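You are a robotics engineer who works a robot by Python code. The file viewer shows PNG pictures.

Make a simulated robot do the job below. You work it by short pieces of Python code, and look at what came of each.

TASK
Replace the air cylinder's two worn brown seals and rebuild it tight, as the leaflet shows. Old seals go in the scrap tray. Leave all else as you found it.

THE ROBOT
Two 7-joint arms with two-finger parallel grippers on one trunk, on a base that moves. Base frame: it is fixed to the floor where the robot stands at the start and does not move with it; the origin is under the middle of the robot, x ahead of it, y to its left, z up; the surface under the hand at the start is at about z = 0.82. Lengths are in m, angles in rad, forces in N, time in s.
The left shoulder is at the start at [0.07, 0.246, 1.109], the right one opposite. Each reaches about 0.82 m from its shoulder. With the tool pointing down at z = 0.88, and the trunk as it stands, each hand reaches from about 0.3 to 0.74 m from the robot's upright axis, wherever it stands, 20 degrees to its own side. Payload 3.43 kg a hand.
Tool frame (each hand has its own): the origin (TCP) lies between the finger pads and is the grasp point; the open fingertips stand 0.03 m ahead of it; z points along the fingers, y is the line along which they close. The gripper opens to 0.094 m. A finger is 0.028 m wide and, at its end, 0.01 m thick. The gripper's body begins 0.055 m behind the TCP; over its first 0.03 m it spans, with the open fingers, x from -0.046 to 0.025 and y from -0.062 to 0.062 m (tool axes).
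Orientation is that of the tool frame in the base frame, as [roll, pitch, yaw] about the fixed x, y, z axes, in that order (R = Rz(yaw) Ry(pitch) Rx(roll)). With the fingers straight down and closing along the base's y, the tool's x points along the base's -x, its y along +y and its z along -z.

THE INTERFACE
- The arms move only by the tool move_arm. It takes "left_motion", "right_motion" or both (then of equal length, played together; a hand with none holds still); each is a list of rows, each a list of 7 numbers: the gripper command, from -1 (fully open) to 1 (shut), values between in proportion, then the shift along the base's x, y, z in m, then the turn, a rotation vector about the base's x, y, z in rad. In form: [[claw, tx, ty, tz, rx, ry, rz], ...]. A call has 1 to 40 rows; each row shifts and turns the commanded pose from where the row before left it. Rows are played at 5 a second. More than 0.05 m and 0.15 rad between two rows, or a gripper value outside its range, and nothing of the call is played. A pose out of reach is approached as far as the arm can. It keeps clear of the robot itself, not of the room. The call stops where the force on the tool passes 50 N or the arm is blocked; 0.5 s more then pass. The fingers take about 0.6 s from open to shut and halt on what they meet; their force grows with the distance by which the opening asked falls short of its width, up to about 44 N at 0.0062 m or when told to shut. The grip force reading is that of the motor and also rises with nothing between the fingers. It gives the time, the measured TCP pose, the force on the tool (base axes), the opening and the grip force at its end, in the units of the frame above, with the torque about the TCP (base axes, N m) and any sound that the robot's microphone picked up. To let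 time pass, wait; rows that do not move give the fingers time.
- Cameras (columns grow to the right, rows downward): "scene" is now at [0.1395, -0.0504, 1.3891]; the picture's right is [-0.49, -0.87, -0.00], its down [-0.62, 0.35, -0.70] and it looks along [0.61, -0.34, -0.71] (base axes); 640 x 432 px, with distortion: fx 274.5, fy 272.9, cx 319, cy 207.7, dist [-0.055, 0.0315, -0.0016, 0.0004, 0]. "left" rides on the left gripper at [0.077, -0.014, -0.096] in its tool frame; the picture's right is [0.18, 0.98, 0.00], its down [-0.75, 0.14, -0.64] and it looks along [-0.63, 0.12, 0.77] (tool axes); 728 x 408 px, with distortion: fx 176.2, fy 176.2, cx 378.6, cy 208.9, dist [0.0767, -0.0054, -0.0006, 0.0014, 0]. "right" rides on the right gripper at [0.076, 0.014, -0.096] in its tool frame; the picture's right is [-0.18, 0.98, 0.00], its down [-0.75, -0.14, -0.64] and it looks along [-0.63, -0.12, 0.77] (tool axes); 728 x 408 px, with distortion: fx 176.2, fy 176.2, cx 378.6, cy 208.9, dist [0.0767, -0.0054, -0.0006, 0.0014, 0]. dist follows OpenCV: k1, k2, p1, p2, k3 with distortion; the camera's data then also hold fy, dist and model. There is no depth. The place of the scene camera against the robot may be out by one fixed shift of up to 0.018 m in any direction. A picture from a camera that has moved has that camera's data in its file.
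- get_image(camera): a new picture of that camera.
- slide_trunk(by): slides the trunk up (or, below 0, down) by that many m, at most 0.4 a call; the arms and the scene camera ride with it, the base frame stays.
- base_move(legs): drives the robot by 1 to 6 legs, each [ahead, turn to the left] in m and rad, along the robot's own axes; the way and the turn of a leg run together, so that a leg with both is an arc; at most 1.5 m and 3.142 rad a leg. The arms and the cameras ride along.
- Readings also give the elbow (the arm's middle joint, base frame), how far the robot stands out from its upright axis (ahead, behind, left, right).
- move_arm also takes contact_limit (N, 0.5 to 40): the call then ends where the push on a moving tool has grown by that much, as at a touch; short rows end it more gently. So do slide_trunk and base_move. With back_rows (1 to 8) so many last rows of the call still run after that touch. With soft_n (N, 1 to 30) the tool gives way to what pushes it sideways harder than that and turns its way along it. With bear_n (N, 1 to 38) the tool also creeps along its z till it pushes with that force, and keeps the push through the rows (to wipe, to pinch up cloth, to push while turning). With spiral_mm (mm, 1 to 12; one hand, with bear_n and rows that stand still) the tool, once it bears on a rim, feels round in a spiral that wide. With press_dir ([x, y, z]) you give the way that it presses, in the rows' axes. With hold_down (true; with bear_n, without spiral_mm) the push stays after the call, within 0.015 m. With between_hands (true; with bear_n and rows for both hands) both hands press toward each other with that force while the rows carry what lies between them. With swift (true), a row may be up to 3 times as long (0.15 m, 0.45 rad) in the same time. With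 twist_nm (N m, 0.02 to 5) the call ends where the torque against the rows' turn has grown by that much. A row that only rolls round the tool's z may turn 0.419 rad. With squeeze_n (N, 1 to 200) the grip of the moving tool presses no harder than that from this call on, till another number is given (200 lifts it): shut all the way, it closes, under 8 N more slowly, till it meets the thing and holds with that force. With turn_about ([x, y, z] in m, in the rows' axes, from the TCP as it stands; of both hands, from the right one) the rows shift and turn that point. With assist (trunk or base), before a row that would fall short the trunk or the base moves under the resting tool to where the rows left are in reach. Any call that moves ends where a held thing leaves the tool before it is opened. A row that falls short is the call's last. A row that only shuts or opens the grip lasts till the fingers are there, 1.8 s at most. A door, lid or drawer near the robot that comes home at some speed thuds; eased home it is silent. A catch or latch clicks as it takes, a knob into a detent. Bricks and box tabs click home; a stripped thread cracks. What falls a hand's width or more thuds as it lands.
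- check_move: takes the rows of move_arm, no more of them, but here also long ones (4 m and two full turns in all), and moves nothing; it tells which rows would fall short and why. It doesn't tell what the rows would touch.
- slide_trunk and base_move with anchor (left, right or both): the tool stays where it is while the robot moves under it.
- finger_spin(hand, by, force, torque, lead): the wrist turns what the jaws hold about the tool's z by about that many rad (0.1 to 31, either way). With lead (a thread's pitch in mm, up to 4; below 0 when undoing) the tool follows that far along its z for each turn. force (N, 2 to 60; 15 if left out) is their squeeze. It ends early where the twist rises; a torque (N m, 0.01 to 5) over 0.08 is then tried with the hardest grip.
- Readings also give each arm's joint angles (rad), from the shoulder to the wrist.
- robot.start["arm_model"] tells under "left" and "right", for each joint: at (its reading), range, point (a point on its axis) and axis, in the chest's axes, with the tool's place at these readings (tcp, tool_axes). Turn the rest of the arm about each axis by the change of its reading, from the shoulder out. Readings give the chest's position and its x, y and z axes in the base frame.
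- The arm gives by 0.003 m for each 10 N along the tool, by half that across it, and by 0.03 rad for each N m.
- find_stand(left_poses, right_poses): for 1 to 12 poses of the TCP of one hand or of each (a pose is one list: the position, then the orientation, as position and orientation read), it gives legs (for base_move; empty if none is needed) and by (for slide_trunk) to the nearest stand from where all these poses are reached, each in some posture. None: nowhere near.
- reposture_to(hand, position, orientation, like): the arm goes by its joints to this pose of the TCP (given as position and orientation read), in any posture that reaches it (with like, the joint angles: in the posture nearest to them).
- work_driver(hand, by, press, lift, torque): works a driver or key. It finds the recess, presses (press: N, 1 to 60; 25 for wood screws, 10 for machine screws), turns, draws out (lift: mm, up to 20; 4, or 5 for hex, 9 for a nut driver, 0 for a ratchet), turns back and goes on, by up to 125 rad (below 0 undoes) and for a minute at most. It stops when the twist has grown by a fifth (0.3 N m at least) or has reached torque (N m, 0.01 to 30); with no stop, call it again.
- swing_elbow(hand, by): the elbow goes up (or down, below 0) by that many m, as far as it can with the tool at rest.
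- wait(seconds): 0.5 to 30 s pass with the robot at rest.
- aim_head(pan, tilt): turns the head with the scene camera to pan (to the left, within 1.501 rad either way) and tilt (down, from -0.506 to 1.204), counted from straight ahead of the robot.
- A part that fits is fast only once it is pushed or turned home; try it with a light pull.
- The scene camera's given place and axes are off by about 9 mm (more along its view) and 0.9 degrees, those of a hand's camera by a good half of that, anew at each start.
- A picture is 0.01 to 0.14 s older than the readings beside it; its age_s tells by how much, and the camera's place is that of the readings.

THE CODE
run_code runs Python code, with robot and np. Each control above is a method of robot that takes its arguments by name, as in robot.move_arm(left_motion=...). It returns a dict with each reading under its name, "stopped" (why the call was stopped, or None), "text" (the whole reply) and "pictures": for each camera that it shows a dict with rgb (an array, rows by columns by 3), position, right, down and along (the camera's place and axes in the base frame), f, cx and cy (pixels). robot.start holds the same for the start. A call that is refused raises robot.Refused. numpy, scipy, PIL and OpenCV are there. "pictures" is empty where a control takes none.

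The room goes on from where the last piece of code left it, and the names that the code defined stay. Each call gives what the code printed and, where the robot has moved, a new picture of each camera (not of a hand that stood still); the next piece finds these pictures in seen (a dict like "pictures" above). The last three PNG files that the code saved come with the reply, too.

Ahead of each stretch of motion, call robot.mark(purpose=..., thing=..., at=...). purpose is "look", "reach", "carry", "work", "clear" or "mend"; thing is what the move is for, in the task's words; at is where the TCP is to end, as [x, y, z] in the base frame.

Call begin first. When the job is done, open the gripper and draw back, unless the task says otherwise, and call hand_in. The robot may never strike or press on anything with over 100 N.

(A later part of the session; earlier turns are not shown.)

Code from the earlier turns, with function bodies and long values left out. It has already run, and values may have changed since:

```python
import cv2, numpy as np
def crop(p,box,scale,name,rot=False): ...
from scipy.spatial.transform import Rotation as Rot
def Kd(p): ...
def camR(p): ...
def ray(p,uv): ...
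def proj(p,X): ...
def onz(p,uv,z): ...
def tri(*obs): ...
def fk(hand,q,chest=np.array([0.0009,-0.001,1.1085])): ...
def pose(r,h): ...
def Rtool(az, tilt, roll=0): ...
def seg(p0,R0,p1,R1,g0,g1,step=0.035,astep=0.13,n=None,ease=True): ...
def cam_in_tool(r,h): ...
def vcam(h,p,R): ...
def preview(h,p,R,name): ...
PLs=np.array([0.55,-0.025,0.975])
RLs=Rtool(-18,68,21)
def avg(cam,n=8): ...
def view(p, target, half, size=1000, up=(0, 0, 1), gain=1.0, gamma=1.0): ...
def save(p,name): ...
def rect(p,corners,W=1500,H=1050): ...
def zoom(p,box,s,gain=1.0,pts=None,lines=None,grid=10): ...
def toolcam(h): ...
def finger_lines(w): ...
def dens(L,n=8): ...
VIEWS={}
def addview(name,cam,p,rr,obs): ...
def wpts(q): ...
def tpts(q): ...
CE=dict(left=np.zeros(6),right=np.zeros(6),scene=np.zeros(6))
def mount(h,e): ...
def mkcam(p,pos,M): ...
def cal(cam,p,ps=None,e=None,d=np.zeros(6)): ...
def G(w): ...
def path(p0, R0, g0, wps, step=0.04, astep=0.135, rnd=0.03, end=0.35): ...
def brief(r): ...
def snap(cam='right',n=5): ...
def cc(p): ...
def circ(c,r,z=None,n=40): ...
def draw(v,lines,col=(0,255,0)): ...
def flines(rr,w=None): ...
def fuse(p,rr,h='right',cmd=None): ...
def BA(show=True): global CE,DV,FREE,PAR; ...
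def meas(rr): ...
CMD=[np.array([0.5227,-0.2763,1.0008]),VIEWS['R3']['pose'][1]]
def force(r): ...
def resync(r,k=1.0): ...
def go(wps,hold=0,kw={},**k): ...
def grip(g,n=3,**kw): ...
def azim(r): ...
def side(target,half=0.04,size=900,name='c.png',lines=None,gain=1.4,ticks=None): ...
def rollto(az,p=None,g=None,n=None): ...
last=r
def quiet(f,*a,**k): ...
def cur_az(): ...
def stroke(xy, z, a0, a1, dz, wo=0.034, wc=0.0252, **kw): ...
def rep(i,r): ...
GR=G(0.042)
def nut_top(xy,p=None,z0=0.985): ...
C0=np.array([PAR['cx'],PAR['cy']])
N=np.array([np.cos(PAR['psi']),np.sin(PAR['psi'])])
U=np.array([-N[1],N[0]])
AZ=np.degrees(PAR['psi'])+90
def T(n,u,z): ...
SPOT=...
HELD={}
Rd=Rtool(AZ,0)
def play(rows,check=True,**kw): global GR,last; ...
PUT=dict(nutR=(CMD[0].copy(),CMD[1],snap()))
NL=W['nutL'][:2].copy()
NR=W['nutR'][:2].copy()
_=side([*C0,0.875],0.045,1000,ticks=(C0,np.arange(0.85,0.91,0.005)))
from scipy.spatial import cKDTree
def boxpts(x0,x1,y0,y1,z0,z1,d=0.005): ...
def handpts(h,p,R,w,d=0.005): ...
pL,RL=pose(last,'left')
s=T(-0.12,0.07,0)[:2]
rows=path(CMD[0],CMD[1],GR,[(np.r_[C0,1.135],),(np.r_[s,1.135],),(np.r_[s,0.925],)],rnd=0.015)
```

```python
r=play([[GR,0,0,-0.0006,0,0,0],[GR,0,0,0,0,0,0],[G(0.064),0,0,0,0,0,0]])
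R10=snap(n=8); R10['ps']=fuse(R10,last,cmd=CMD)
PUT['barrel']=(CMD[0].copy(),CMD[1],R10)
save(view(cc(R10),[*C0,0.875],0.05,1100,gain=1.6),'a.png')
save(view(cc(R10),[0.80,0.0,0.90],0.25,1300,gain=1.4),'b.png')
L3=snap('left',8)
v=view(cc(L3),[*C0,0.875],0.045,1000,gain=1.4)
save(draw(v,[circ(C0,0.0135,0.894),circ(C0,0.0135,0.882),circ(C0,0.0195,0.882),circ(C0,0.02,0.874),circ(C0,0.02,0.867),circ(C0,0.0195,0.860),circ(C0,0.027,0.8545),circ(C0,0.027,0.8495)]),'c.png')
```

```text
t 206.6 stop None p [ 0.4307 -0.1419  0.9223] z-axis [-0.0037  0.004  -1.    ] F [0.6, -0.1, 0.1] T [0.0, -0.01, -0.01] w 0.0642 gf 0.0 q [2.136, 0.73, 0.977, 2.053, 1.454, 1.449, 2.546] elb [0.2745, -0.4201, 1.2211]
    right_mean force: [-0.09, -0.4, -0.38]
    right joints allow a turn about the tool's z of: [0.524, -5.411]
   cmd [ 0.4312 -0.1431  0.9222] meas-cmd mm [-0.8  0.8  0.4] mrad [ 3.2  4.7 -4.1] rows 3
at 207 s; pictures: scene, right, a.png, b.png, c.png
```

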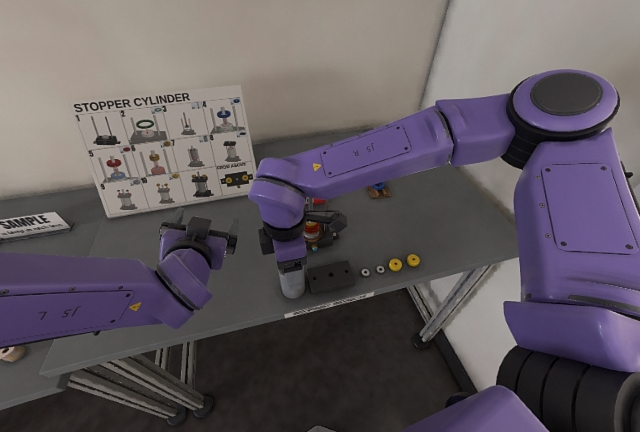

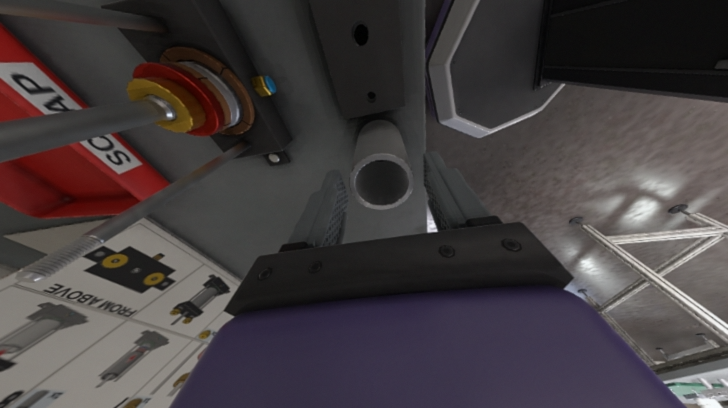

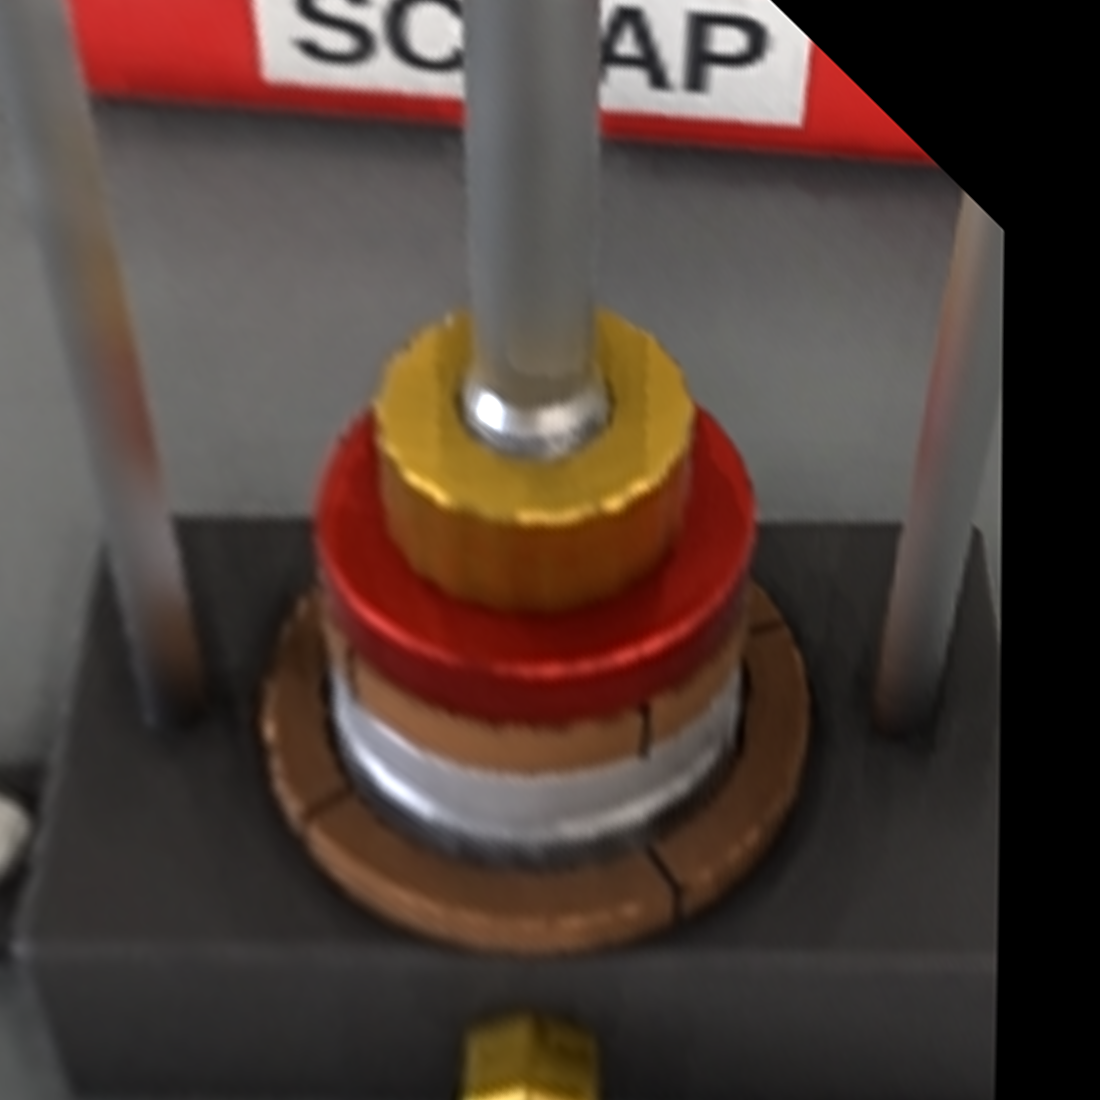

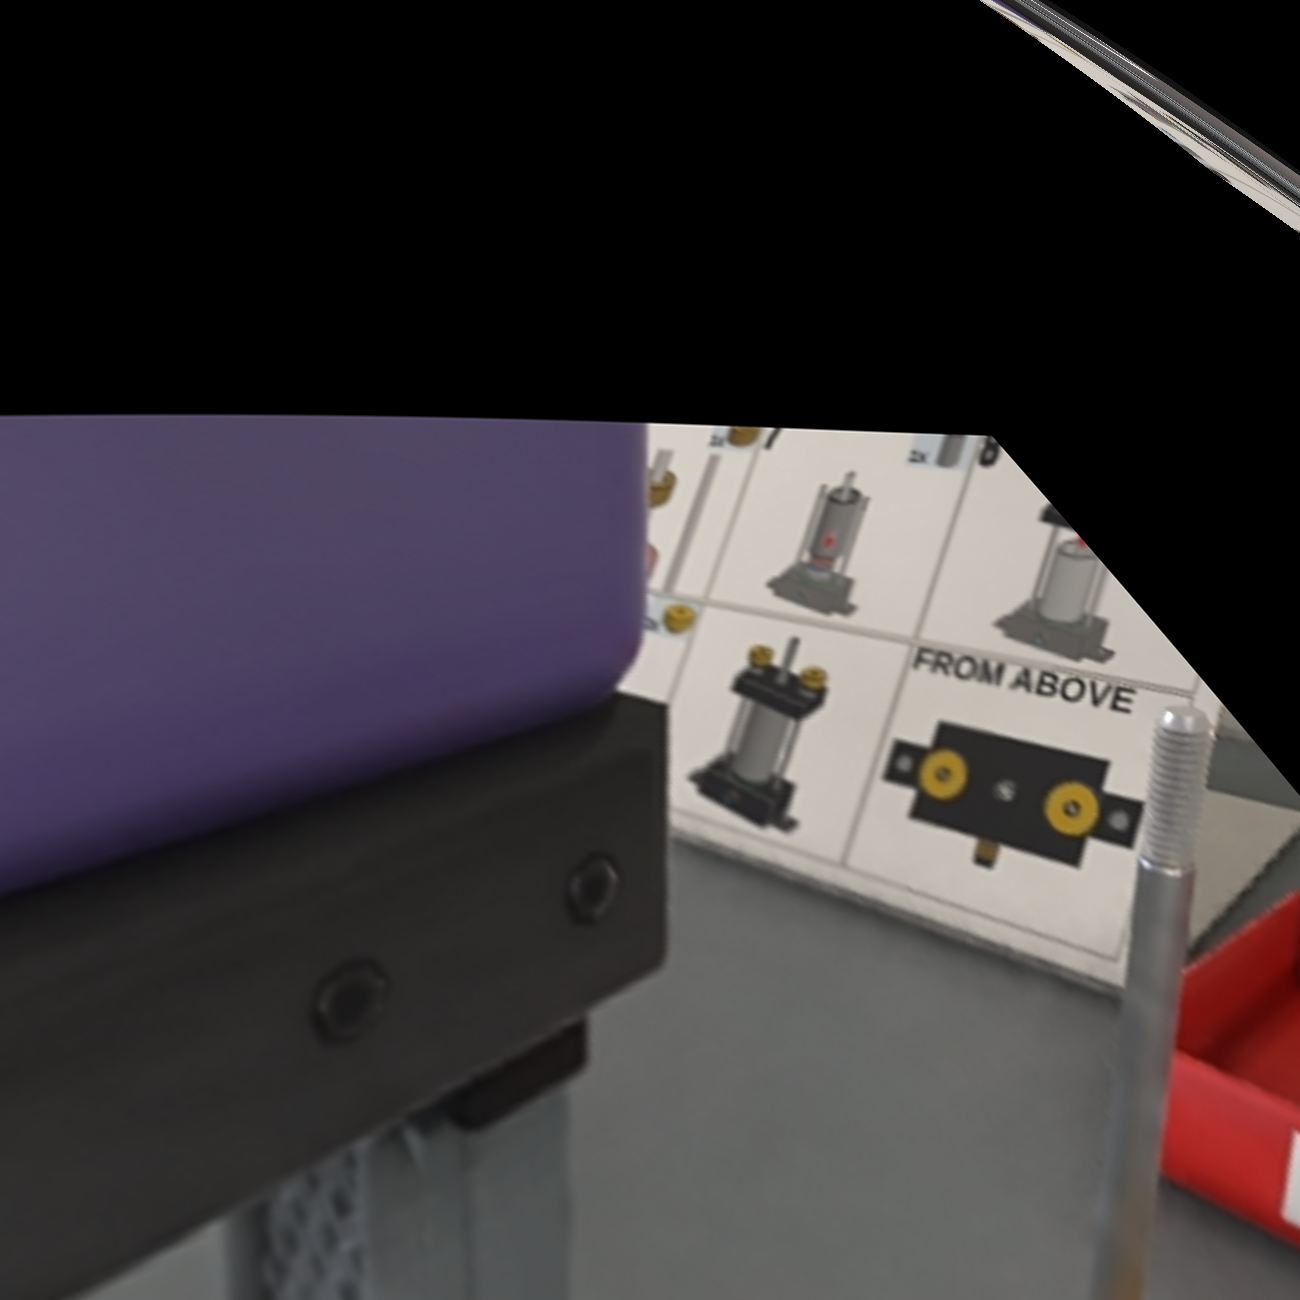

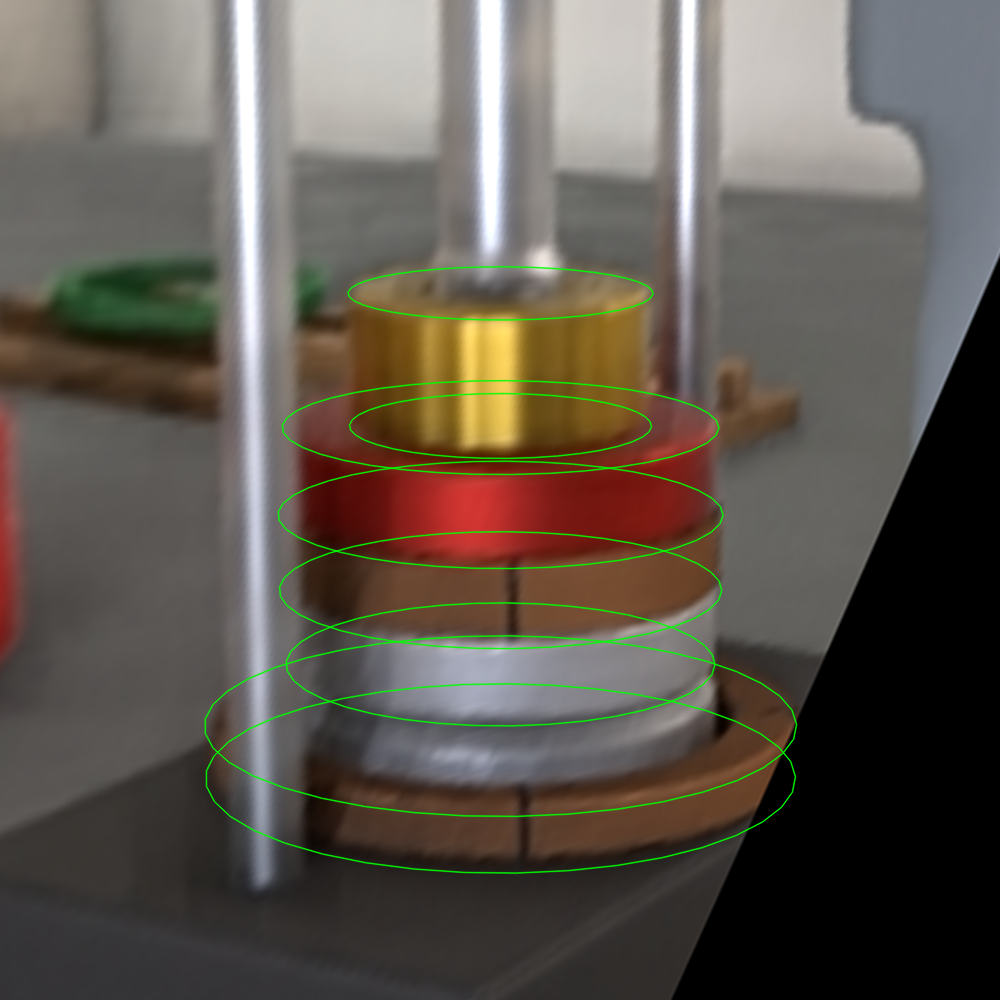

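```python
def measL(rr):
    p1,R1_=pose(rr,'left'); f=fk('left',rr['left_joint angles'],np.array(rr['chest position']))
    return 0.6*p1+0.4*f[0],Rot.concatenate([R1_,Rot.from_matrix(f[1])]).mean()
print(measL(last)[0],PLs,(measL(last)[1]*RLs.inv()).as_rotvec(),DV['L1'],DV['lb'],VIEWS['L1']['pose'][0])
CML=[PLs.copy(),RLs]; GL=-1.0
RLn=Rtool(AZ-180,70,0)
cornerL=T(0,-0.007,0.8848)
PLn=cornerL-RLn.apply([0.013,0,0.029]); print(PLn)
PLpre=PLn+np.r_[0.062*U,0.012]
def pad(a,b):
    n=max(len(a),len(b)); return a+[[a[-1][0],0,0,0,0,0,0]]*(n-len(a)), b+[[b[-1][0],0,0,0,0,0,0]]*(n-len(b))
rr_=path(CMD[0],CMD[1],GR,[(CMD[0]+[0,0,0.05],),(np.r_[CMD[0][:2],1.065],),(np.r_[C0,1.065],None,G(0.022)),(np.r_[C0,1.05],)],rnd=0.03)
ll_=[[-1,0,0,0,0,0,0]]*2+path(CML[0],CML[1],GL,[((PLs+PLpre)/2+[0.012,0.025,0.01],Rtool(-61,69,10),G(0.06)),(PLpre,RLn,G(0.040))],rnd=0.06)
ll_,rr_=pad(ll_,rr_); print(len(ll_),robot.check_move(left_motion=ll_,right_motion=rr_)['text'])
l2=ll_+path(PLpre,RLn,G(.04),[(PLn,),(PLn+[0,0,0.15],)],rnd=0); print(robot.check_move(left_motion=l2)['text'])
def traj(p,R,rows):
    out=[]
    for w in rows:
        p=p+np.array(w[1:4]);R=Rot.from_rotvec(w[4:])*R;out.append((p,R,(1-w[0])*0.047))
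    return out
def cyl(xy,r,z0,z1,d=0.004):
    a=np.linspace(0,2*np.pi,max(8,int(2*np.pi*r/d)));return np.vstack([np.c_[xy[0]+r*np.cos(a),xy[1]+r*np.sin(a),np.full(len(a),z)] for z in np.arange(z0,z1+1e-6,d/2)])
def tbox(n0,n1,u0,u1,z0,z1):
    q=boxpts(n0,n1,u0,u1,z0,z1,0.004); return np.c_[C0+q[:,:1]*N+q[:,1:2]*U,q[:,2]]
OBS=dict(tieL=cyl(NL,.003,.85,.982,.002),tieR=cyl(NR,.003,.85,.982,.002),rod=cyl(C0,.005,.89,1.01,.002),barrel=cyl(SPOT['barrel'],.025,.82,.906),base=tbox(-.028,.028,-.048,.048,.82,.85))
def clear(h,tr,obs=None):
    res={}
    for p,R,w in tr:
        H=handpts(h,p,R,w);t=cKDTree(H);res['table']=min(res.get('table',9),H[:,2].min()-0.8205)
        for k,o in (obs or OBS).items(): res[k]=min(res.get(k,9),t.query(o)[0].min())
    return {k:round(float(v),4) for k,v in res.items()}
print(clear('left',traj(*CML,ll_))); print(clear('left',[(PLn,RLn,0.04)]))
print([round(float(cKDTree(handpts('left',*a)).query(handpts('right',*b))[0].min()),3) for a,b in zip(traj(*CML,ll_),traj(*CMD,rr_))])
print([round(float(cKDTree(handpts('left',PLn,RLn,0.026)).query(handpts('right',np.r_[C0,1.017],Rtool(a,0),0.018))[0].min()),3) for a in range(-180,180,30)])
```

```text
[ 0.5511 -0.0233  0.9762] [ 0.55  -0.025  0.975] [-0.0046  0.0028 -0.0032] [-0.0002 -0.0001 -0.0001 -0.0003  0.0016  0.0022] [ 0.0002 -0.0001  0.0005] [ 0.5497 -0.0227  0.9758]
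[ 0.5346 -0.2247  0.9069]
15 every row is in reach
every row is in reach
{'table': 0.0261, 'tieL': 0.0192, 'tieR': 0.0807, 'rod': 0.0447, 'barrel': 0.0567, 'base': 0.0466}
{'table': 0.0141, 'tieL': 0.0131, 'tieR': 0.0249, 'rod': 0.0151, 'barrel': 0.0332, 'base': 0.0342}
[0.026, 0.027, 0.044, 0.059, 0.071, 0.09, 0.109, 0.128, 0.126, 0.115, 0.11, 0.106, 0.104, 0.104, 0.104]
[0.035, 0.034, 0.038, 0.039, 0.034, 0.035, 0.035, 0.034, 0.038, 0.039, 0.034, 0.035]
at 207 s; pictures: scene
```

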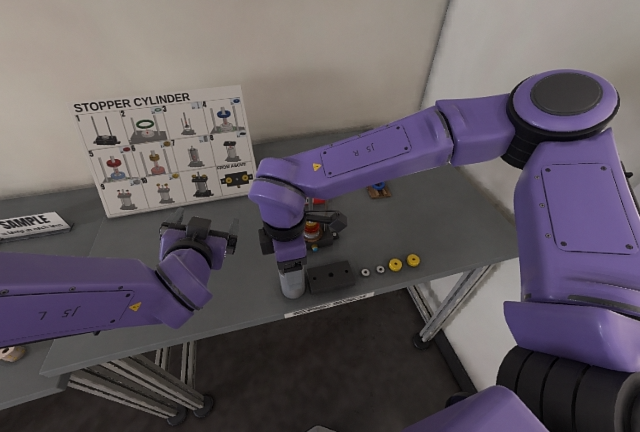

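```python
def briefL(r):
    p,R=pose(r,'left')
    print('  L p',p,'F',r['left_wrist_force'],r.get('left_mean force'),'T',r['left_wrist_torque'],'w',r['left_gripper_width'],'gf',r['left_finger_force'],'q',r['left_joint angles'],'elb',r['left_elbow'])
def adv(C,rows,r,m,kw):
    pts=[C[0].copy()];Rs=[C[1]]
    for w in rows:
        pts.append(pts[-1]+np.array(w[1:4])); Rs.append(Rot.from_rotvec(w[4:])*Rs[-1])
    p,R=m(r)
    if r['stopped']:
        best=None
        for i,w in enumerate(rows):
            for s in np.linspace(0,1,41):
                q=pts[i]+s*np.array(w[1:4]);Q=Rot.from_rotvec(s*np.array(w[4:]))*Rs[i];e=np.linalg.norm(q-p)**2+(0.1*(Q*R.inv()).magnitude())**2
                if best is None or e<best[0]: best=(e,q,Q)
        C[0],C[1]=best[1],best[2]
    else: C[0],C[1]=pts[-1],Rs[-1]
    print('   cmd',C[0],'meas-cmd mm',((p-C[0])*1000).round(1),'mrad',((R*C[1].inv()).as_rotvec()*1000).round(1),'rows',len(rows))
def play2(ll=None,rr=None,check=True,**kw):
    global last,GR,GL
    if ll and rr: ll,rr=pad(ll,rr)
    a={}
    if ll: a['left_motion']=ll
    if rr: a['right_motion']=rr
    if check:
        t=robot.check_move(**a)['text']
        if 'every row is in reach' not in t: raise RuntimeError('NOT MOVED '+t)
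    r=robot.move_arm(**a,**kw); last=r; brief(r)
    if rr: adv(CMD,rr,r,meas,kw); GR=rr[-1][0]
    briefL(r)
    if ll: adv(CML,ll,r,measL,kw); GL=ll[-1][0]
    return r
def goL(wps,hold=0,kw={},**k):
    rows=path(CML[0],CML[1],GL,wps,**k); rows+=[[rows[-1][0],0,0,0,0,0,0]]*hold
    return play2(ll=rows,**kw)
CML=[np.array([0.5503,-0.0235,0.9758]),Rot.from_rotvec([-0.003,0.002,-0.001])*RLs]
ll_=[[-1,0,0,0,0,0,0]]*2+path(CML[0],CML[1],GL,[((PLs+PLpre)/2+[0.012,0.025,0.01],Rtool(-61,69,10),G(0.06)),(PLpre,RLn,G(0.040))],rnd=0.06)
robot.mark(purpose="reach",thing="brass piston nut (left hand) and piston rod (right hand)",at=PLn.tolist())
r=play2(ll_,rr_)
def snap2(cam,n=5):
    p=snap(cam,n)
    if cam!='scene': p['ps']=fuse(p,last,cam,cmd=CMD if cam=='right' else CML)
    return p
def cc(p):
    if 'cal' in p: return p['cal']
    if p['cam']=='left' and p['ps'] is not None and np.linalg.norm(p['ps'][0]-VIEWS['L1']['pose'][0])<0.004 and not MOVEDL(p):
        d=DV['L1'].copy(); d[:3]+=DV['lb']; return cal('left',p,VIEWS['L1']['pose'],None,d)
    return cal(p['cam'],p,p['ps'])
def MOVEDL(p): return p['rr']['time']>207
L4=snap2('left'); R11=snap2('right')
stack=[circ(C0,0.013,0.8943),circ(C0,0.013,0.883),circ(C0,0.0195,0.883),circ(C0,0.02,0.875),circ(C0,0.027,0.855),circ(C0,0.027,0.850)]+[np.array([[*q,0.85],[*q,0.982]]) for q in(NL,NR)]+[np.array([[*C0,0.895],[*C0,1.0095]])]
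save(draw(view(cc(L4),[*C0,0.895],0.06,1000,gain=1.5),stack),'a.png')
save(draw(view(cc(R11),[*C0,0.93],0.06,1000,up=(*U,0),gain=1.5),stack+[circ(C0,0.005,1.0075)]),'b.png')
```

```text
t 210.4 stop None p [ 0.53   -0.2399  1.0491] z-axis [-0.0035  0.0009 -1.    ] F [0.3, 0.3, -0.3] T [0.04, 0.02, 0.02] w 0.0222 gf 0.1 q [2.321, 0.74, 0.934, 1.592, 1.536, 1.808, 1.906] elb [0.2504, -0.4255, 1.25]
    right joints allow a turn about the tool's z of: [1.047, -4.887]
   cmd [ 0.5307 -0.24    1.05  ] meas-cmd mm [-0.7  0.2 -0.5] mrad [ 1.2  3.6 -2.6] rows 15
  L p [ 0.5487 -0.1647  0.9184] F [0.2, -0.4, 0.7] None T [0.04, -0.02, -0.02] w 0.0399 gf 0.0 q [1.726, -0.098, 0.749, 0.909, -2.831, 1.145, 0.869] elb [0.3568, 0.1996, 1.1296]
   cmd [ 0.5495 -0.1645  0.9189] meas-cmd mm [-0.5 -0.1  0.3] mrad [-4.2 -0.2 -1.8] rows 15
at 210 s; pictures: scene, right, left, a.png, b.png
```

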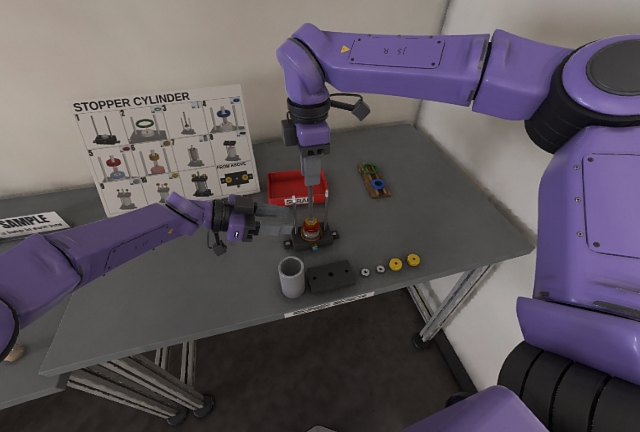

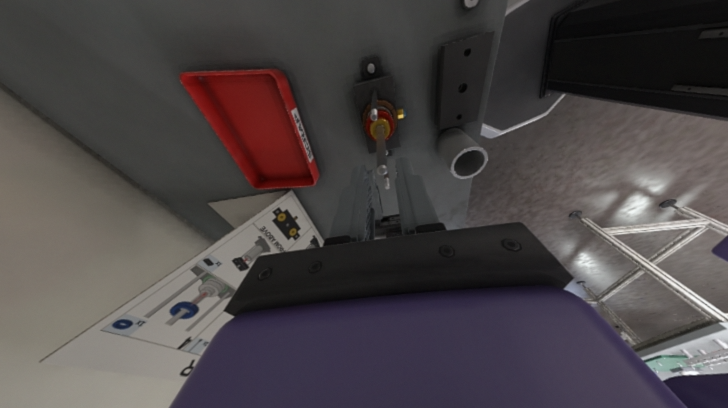

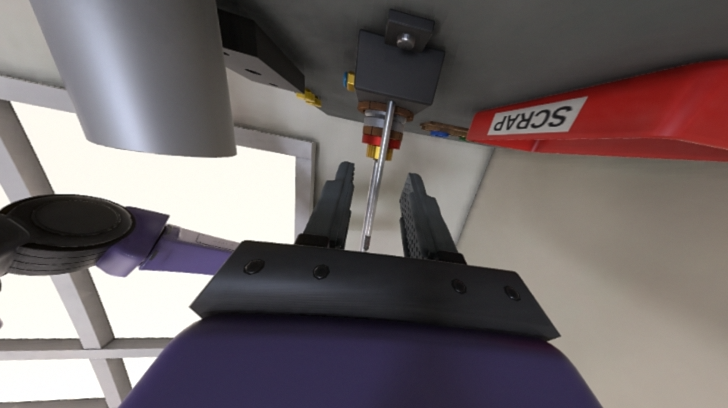

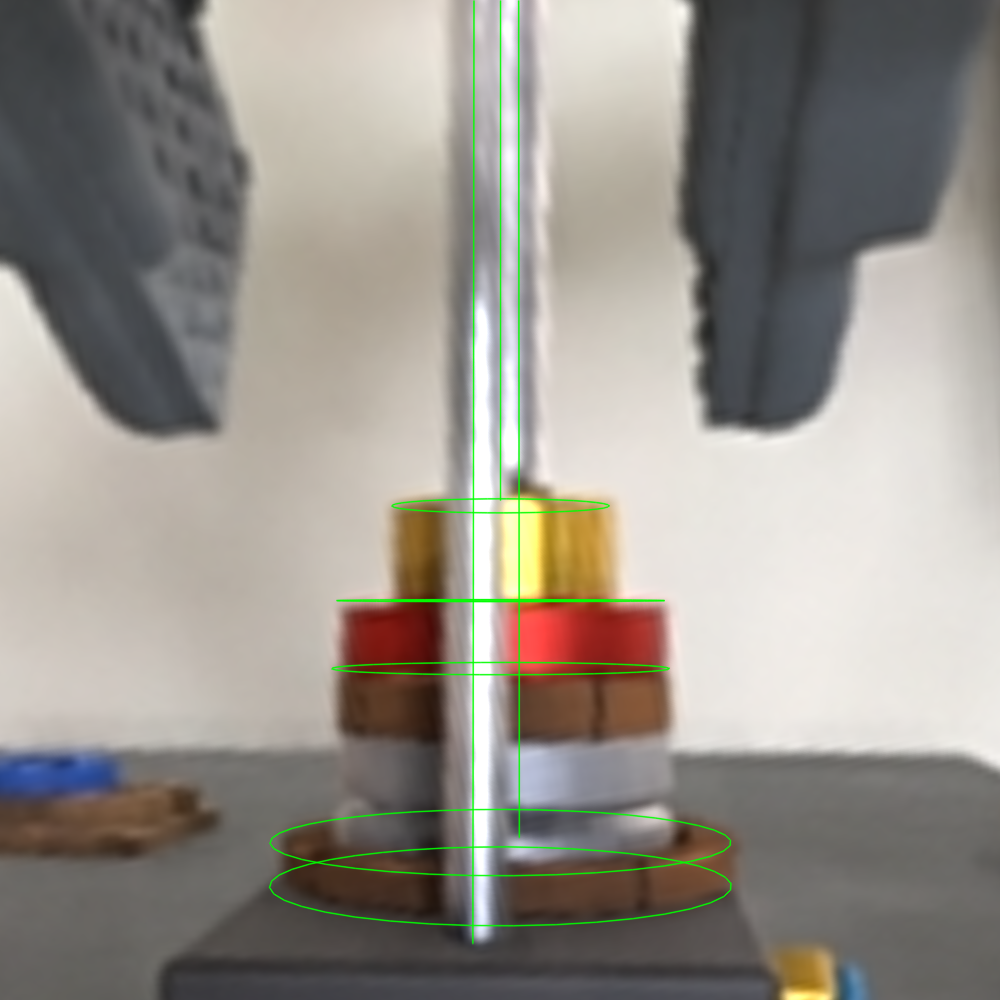

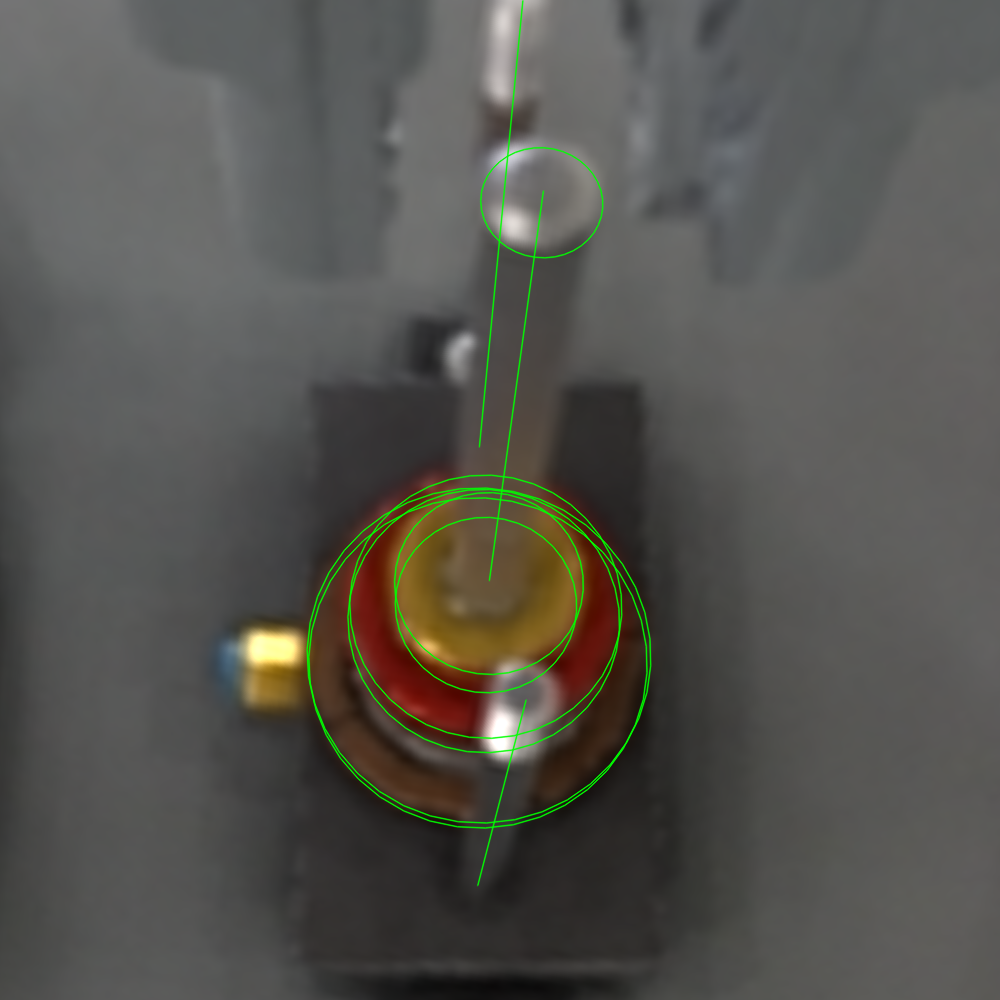

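```python
PLn2=PLn+np.r_[-0.0003*N,0]
ll=path(CML[0],CML[1],GL,[(PLn2+np.r_[0.03*U,0.002],),(PLn2,)],step=0.012,rnd=0.02)
rr=path(CMD[0],CMD[1],GR,[(np.r_[C0,1.017],)],step=0.008)
r=play2(ll,rr,contact_limit=5)
L5=snap2('left'); R12=snap2('right')
save(draw(view(cc(L5),[*C0,0.89],0.04,1000,gain=1.7),stack[:3]),'a.png')
save(draw(view(cc(R12),[*C0,0.91],0.05,1000,up=(*U,0),gain=1.7),stack[:1]+[circ(C0,0.005,1.0075)]),'b.png')
```

```text
t 213.5 stop None p [ 0.5311 -0.2399  1.0175] z-axis [-0.003   0.0028 -1.    ] F [-0.4, -0.6, 0.7] T [0.0, 0.03, -0.02] w 0.0222 gf 0.0 q [2.269, 0.757, 0.932, 1.628, 1.524, 1.735, 1.962] elb [0.2536, -0.4278, 1.2374]
    right joints allow a turn about the tool's z of: [1.047, -4.887]
   cmd [ 0.5307 -0.24    1.017 ] meas-cmd mm [0.3 0.5 0.6] mrad [ 2.1  2.8 -2.9] rows 7
  L p [ 0.5338 -0.2251  0.907 ] F [-0.1, 0.3, 1.0] None T [-0.01, -0.03, -0.01] w 0.0399 gf 0.0 q [1.695, -0.319, 0.585, 0.744, -2.615, 1.157, 0.862] elb [0.3391, 0.1417, 1.1132]
   cmd [ 0.5343 -0.2246  0.9069] meas-cmd mm [-0.3 -0.1 -0. ] mrad [-2.6  0.2 -1.3] rows 7
at 214 s; pictures: scene, right, left, a.png, b.png
```

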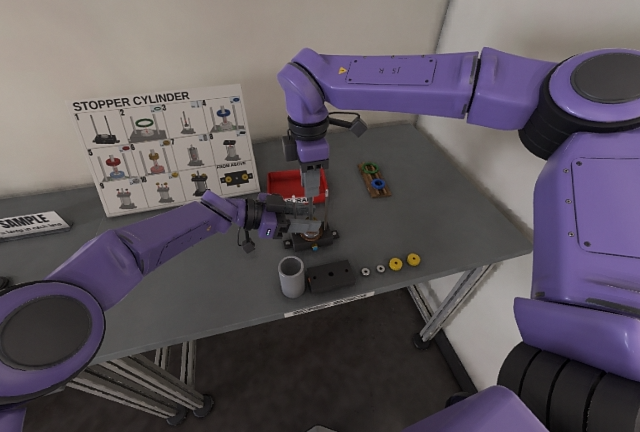

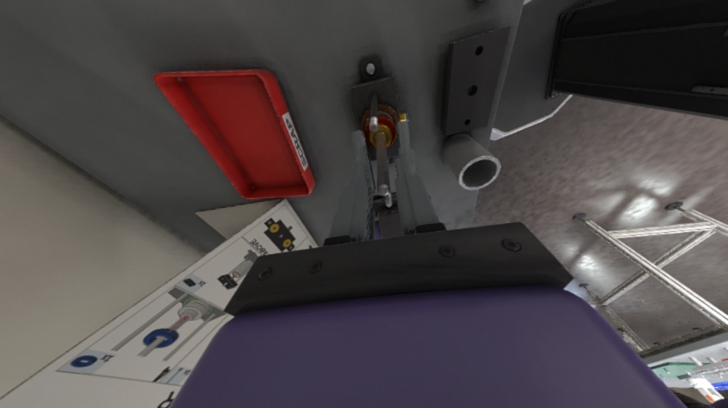

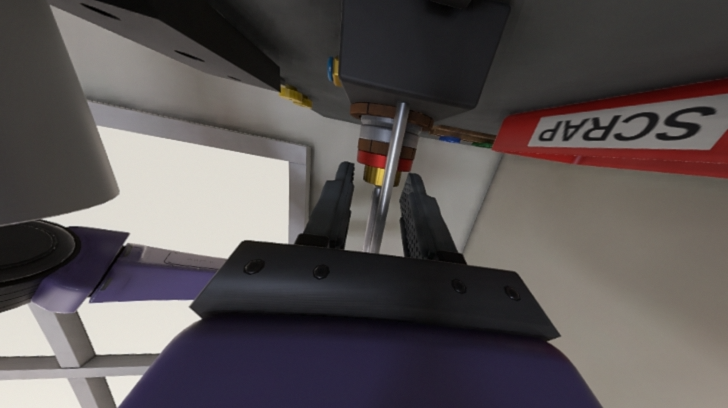

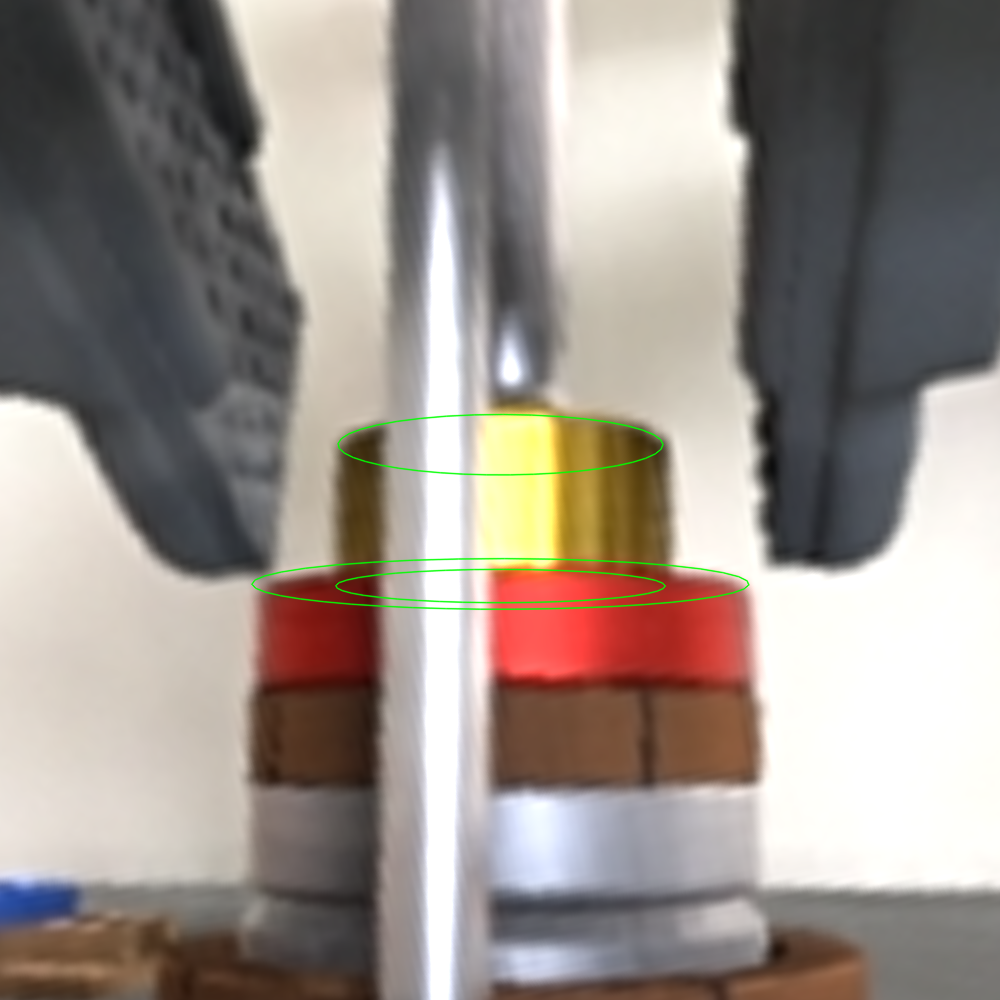

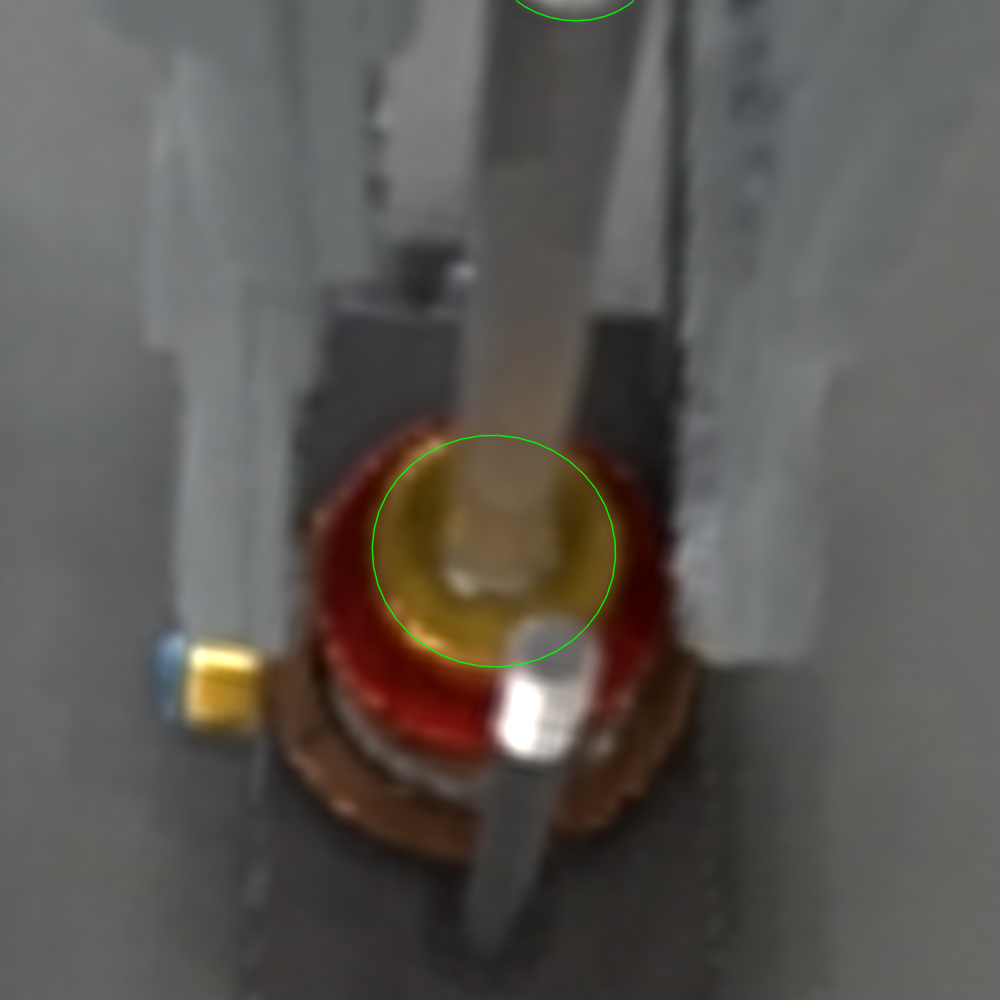

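```python
robot.mark(purpose="work",thing="brass piston nut",at=[*C0,1.017])
d=np.r_[0.0007*N,0]
r=play2(ll=[[G(0.033),*d,0,0,0],[G(0.033),0,0,0,0,0,0],[1,0,0,0,0,0,0],[1,0,0,0,0,0,0],[1,0,0,0,0,0,0]])
r=play2(rr=[[1,0,0,0,0,0,0]]*3)
L6=snap2('left'); R13=snap2('right')
save(draw(view(cc(L6),[*C0,0.875],0.04,1000,gain=1.7),[]),'a.png')
save(zoom(R13,(340,100,420,220),9,1.8),'b.png')
```

```text
t 215.5 stop None p [ 0.5309 -0.2388  1.0176] z-axis [-0.0035  0.0009 -1.    ] F [0.5, 1.1, -0.5] T [0.01, 0.03, 0.02] w 0.0222 gf 0.1 q [2.269, 0.759, 0.932, 1.632, 1.524, 1.735, 1.963] elb [0.2536, -0.4278, 1.2374]
    right_mean force: [-0.32, -0.23, -0.11]
  L p [ 0.5343 -0.2256  0.9071] F [-0.4, -0.2, 0.0] [0.14, -0.01, -0.16] T [0.03, 0.0, 0.02] w 0.0247 gf 44.1 q [1.695, -0.323, 0.583, 0.737, -2.616, 1.159, 0.866] elb [0.3415, 0.1365, 1.1121]
   cmd [ 0.535  -0.2248  0.9069] meas-cmd mm [-0.4 -0.6  0.5] mrad [-2.1 -0.  -3.3] rows 5
t 216.5 stop None p [ 0.5314 -0.239   1.0174] z-axis [-0.0001  0.0021 -1.    ] F [-0.2, 0.0, -0.2] T [0.0, -0.1, 0.0] w 0.009 gf 44.1 q [2.269, 0.759, 0.932, 1.632, 1.522, 1.731, 1.965] elb [0.2536, -0.4278, 1.2374]
    right_mean force: [0.31, 0.23, 0.18]
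    right joints allow a turn about the tool's z of: [1.047, -4.887]
   cmd [ 0.5307 -0.24    1.017 ] meas-cmd mm [0.5 1.1 0.3] mrad [ 1.5 -0.1 -1.3] rows 3
  L p [ 0.5342 -0.2256  0.9069] F [-0.5, -0.8, -0.1] [-0.01, -0.04, 0.13] T [0.08, 0.14, 0.0] w 0.0247 gf 44.0 q [1.693, -0.323, 0.581, 0.737, -2.616, 1.161, 0.867] elb [0.3415, 0.1365, 1.1121]
at 217 s; pictures: scene, right, left, a.png, b.png
```

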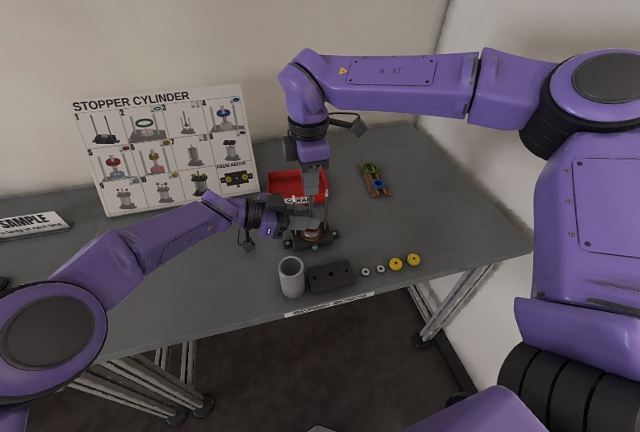

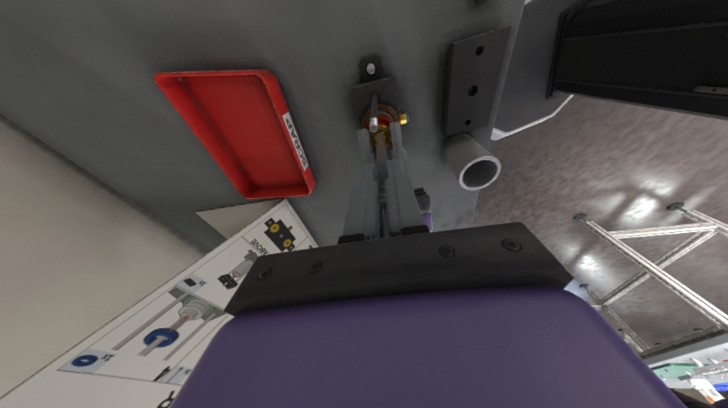

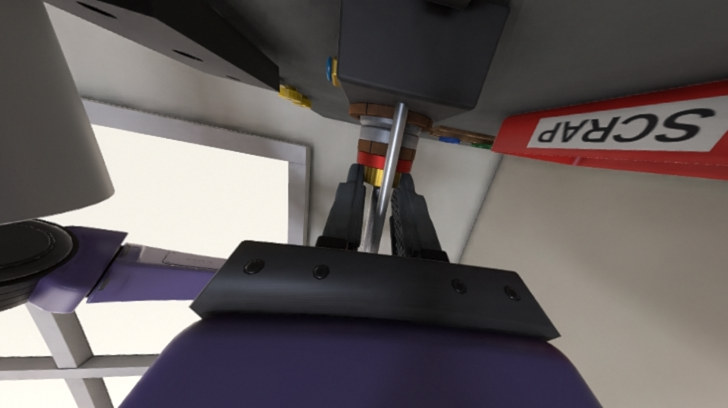

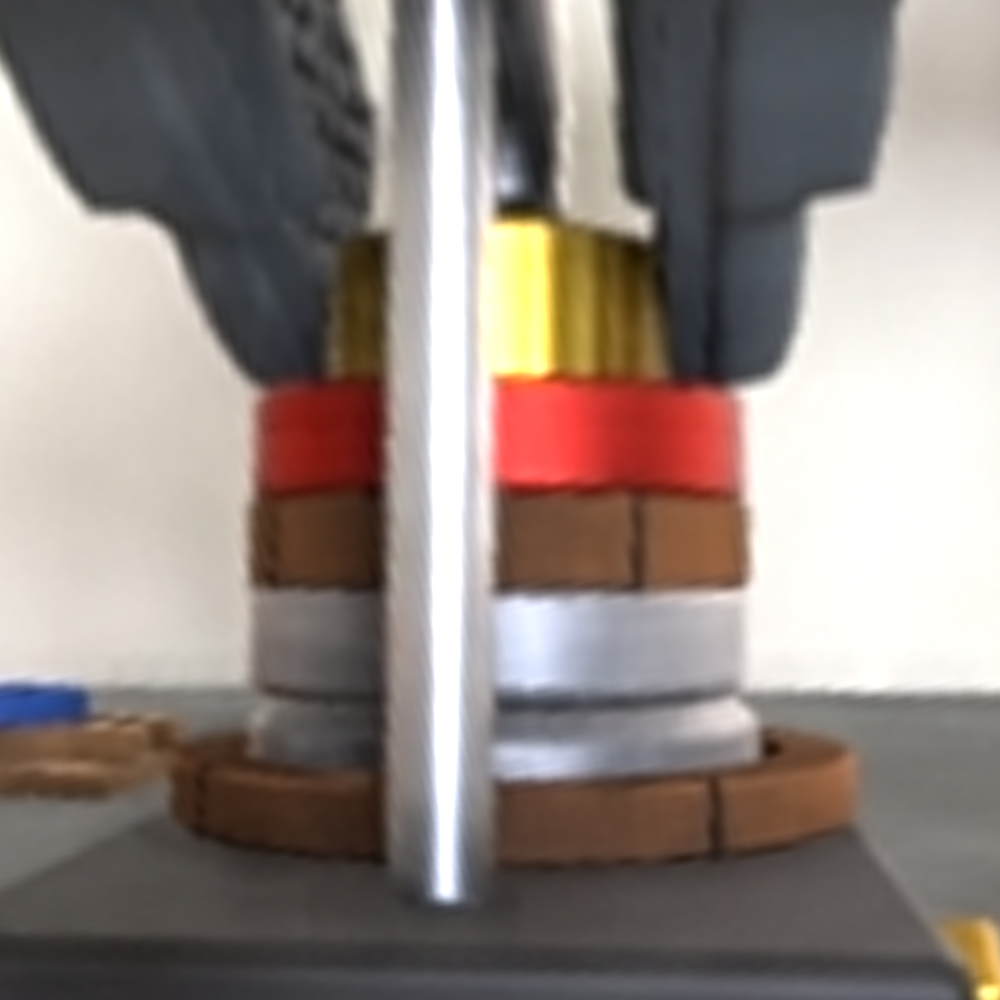

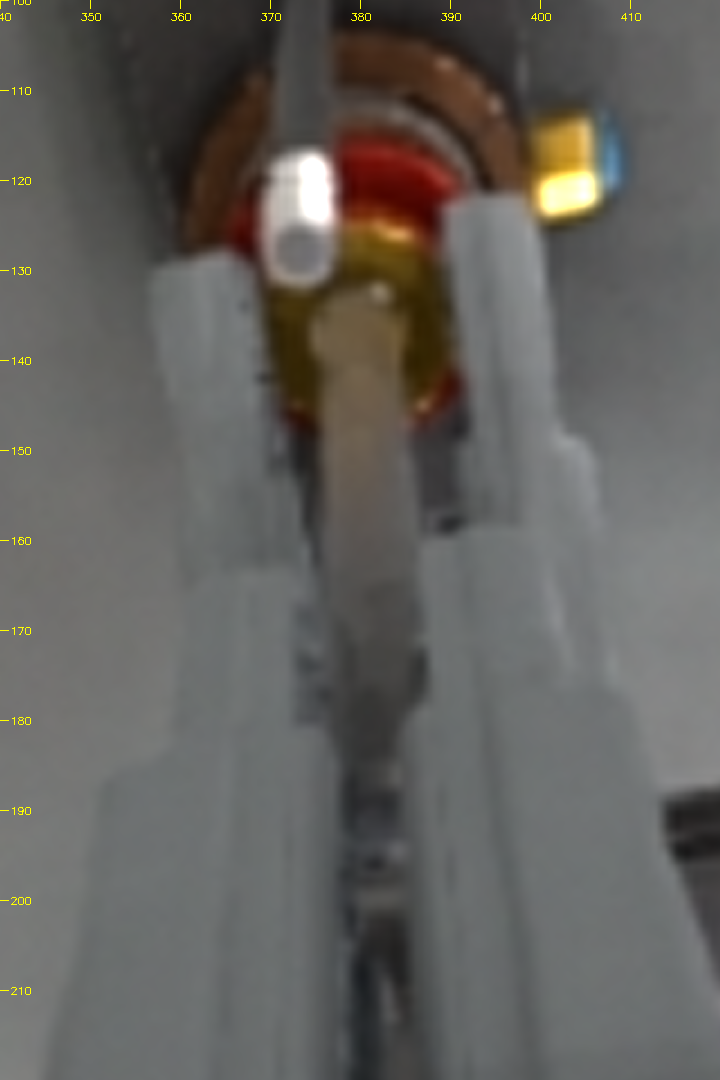

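```python
HELD['brass']=dict(pic=L6,cmd=(CML[0].copy(),CML[1]))
r=play2(rr=[[1,0,0,0,0,0,-a] for a in(0.05,0.1,0.15,0.2,0.2,0.2)],twist_nm=0.8)
L7=snap2('left')
save(draw(view(cc(L7),[*C0,0.875],0.04,1000,gain=1.7),[]),'a.png')
```

```text
t 218.2 stop None p [ 0.5311 -0.2389  1.0174] z-axis [-0.003  -0.0007 -1.    ] F [-1.4, -0.1, 0.7] T [-0.05, -0.03, 0.02] w 0.0089 gf 43.4 q [2.262, 0.763, 0.942, 1.634, 1.51, 1.74, 2.866] elb [0.2555, -0.4284, 1.2356]
    right joints allow a turn about the tool's z of: [0.175, -5.76]
   cmd [ 0.5307 -0.24    1.017 ] meas-cmd mm [0.1 1.1 0.1] mrad [-1.3  1.9 -1.6] rows 6
  L p [ 0.5345 -0.2243  0.9065] F [-0.6, 0.5, 0.4] None T [0.02, 0.04, -0.04] w 0.0247 gf 44.3 q [1.695, -0.319, 0.583, 0.74, -2.615, 1.161, 0.864] elb [0.3386, 0.1425, 1.1145]
at 218 s; pictures: scene, right, a.png
```

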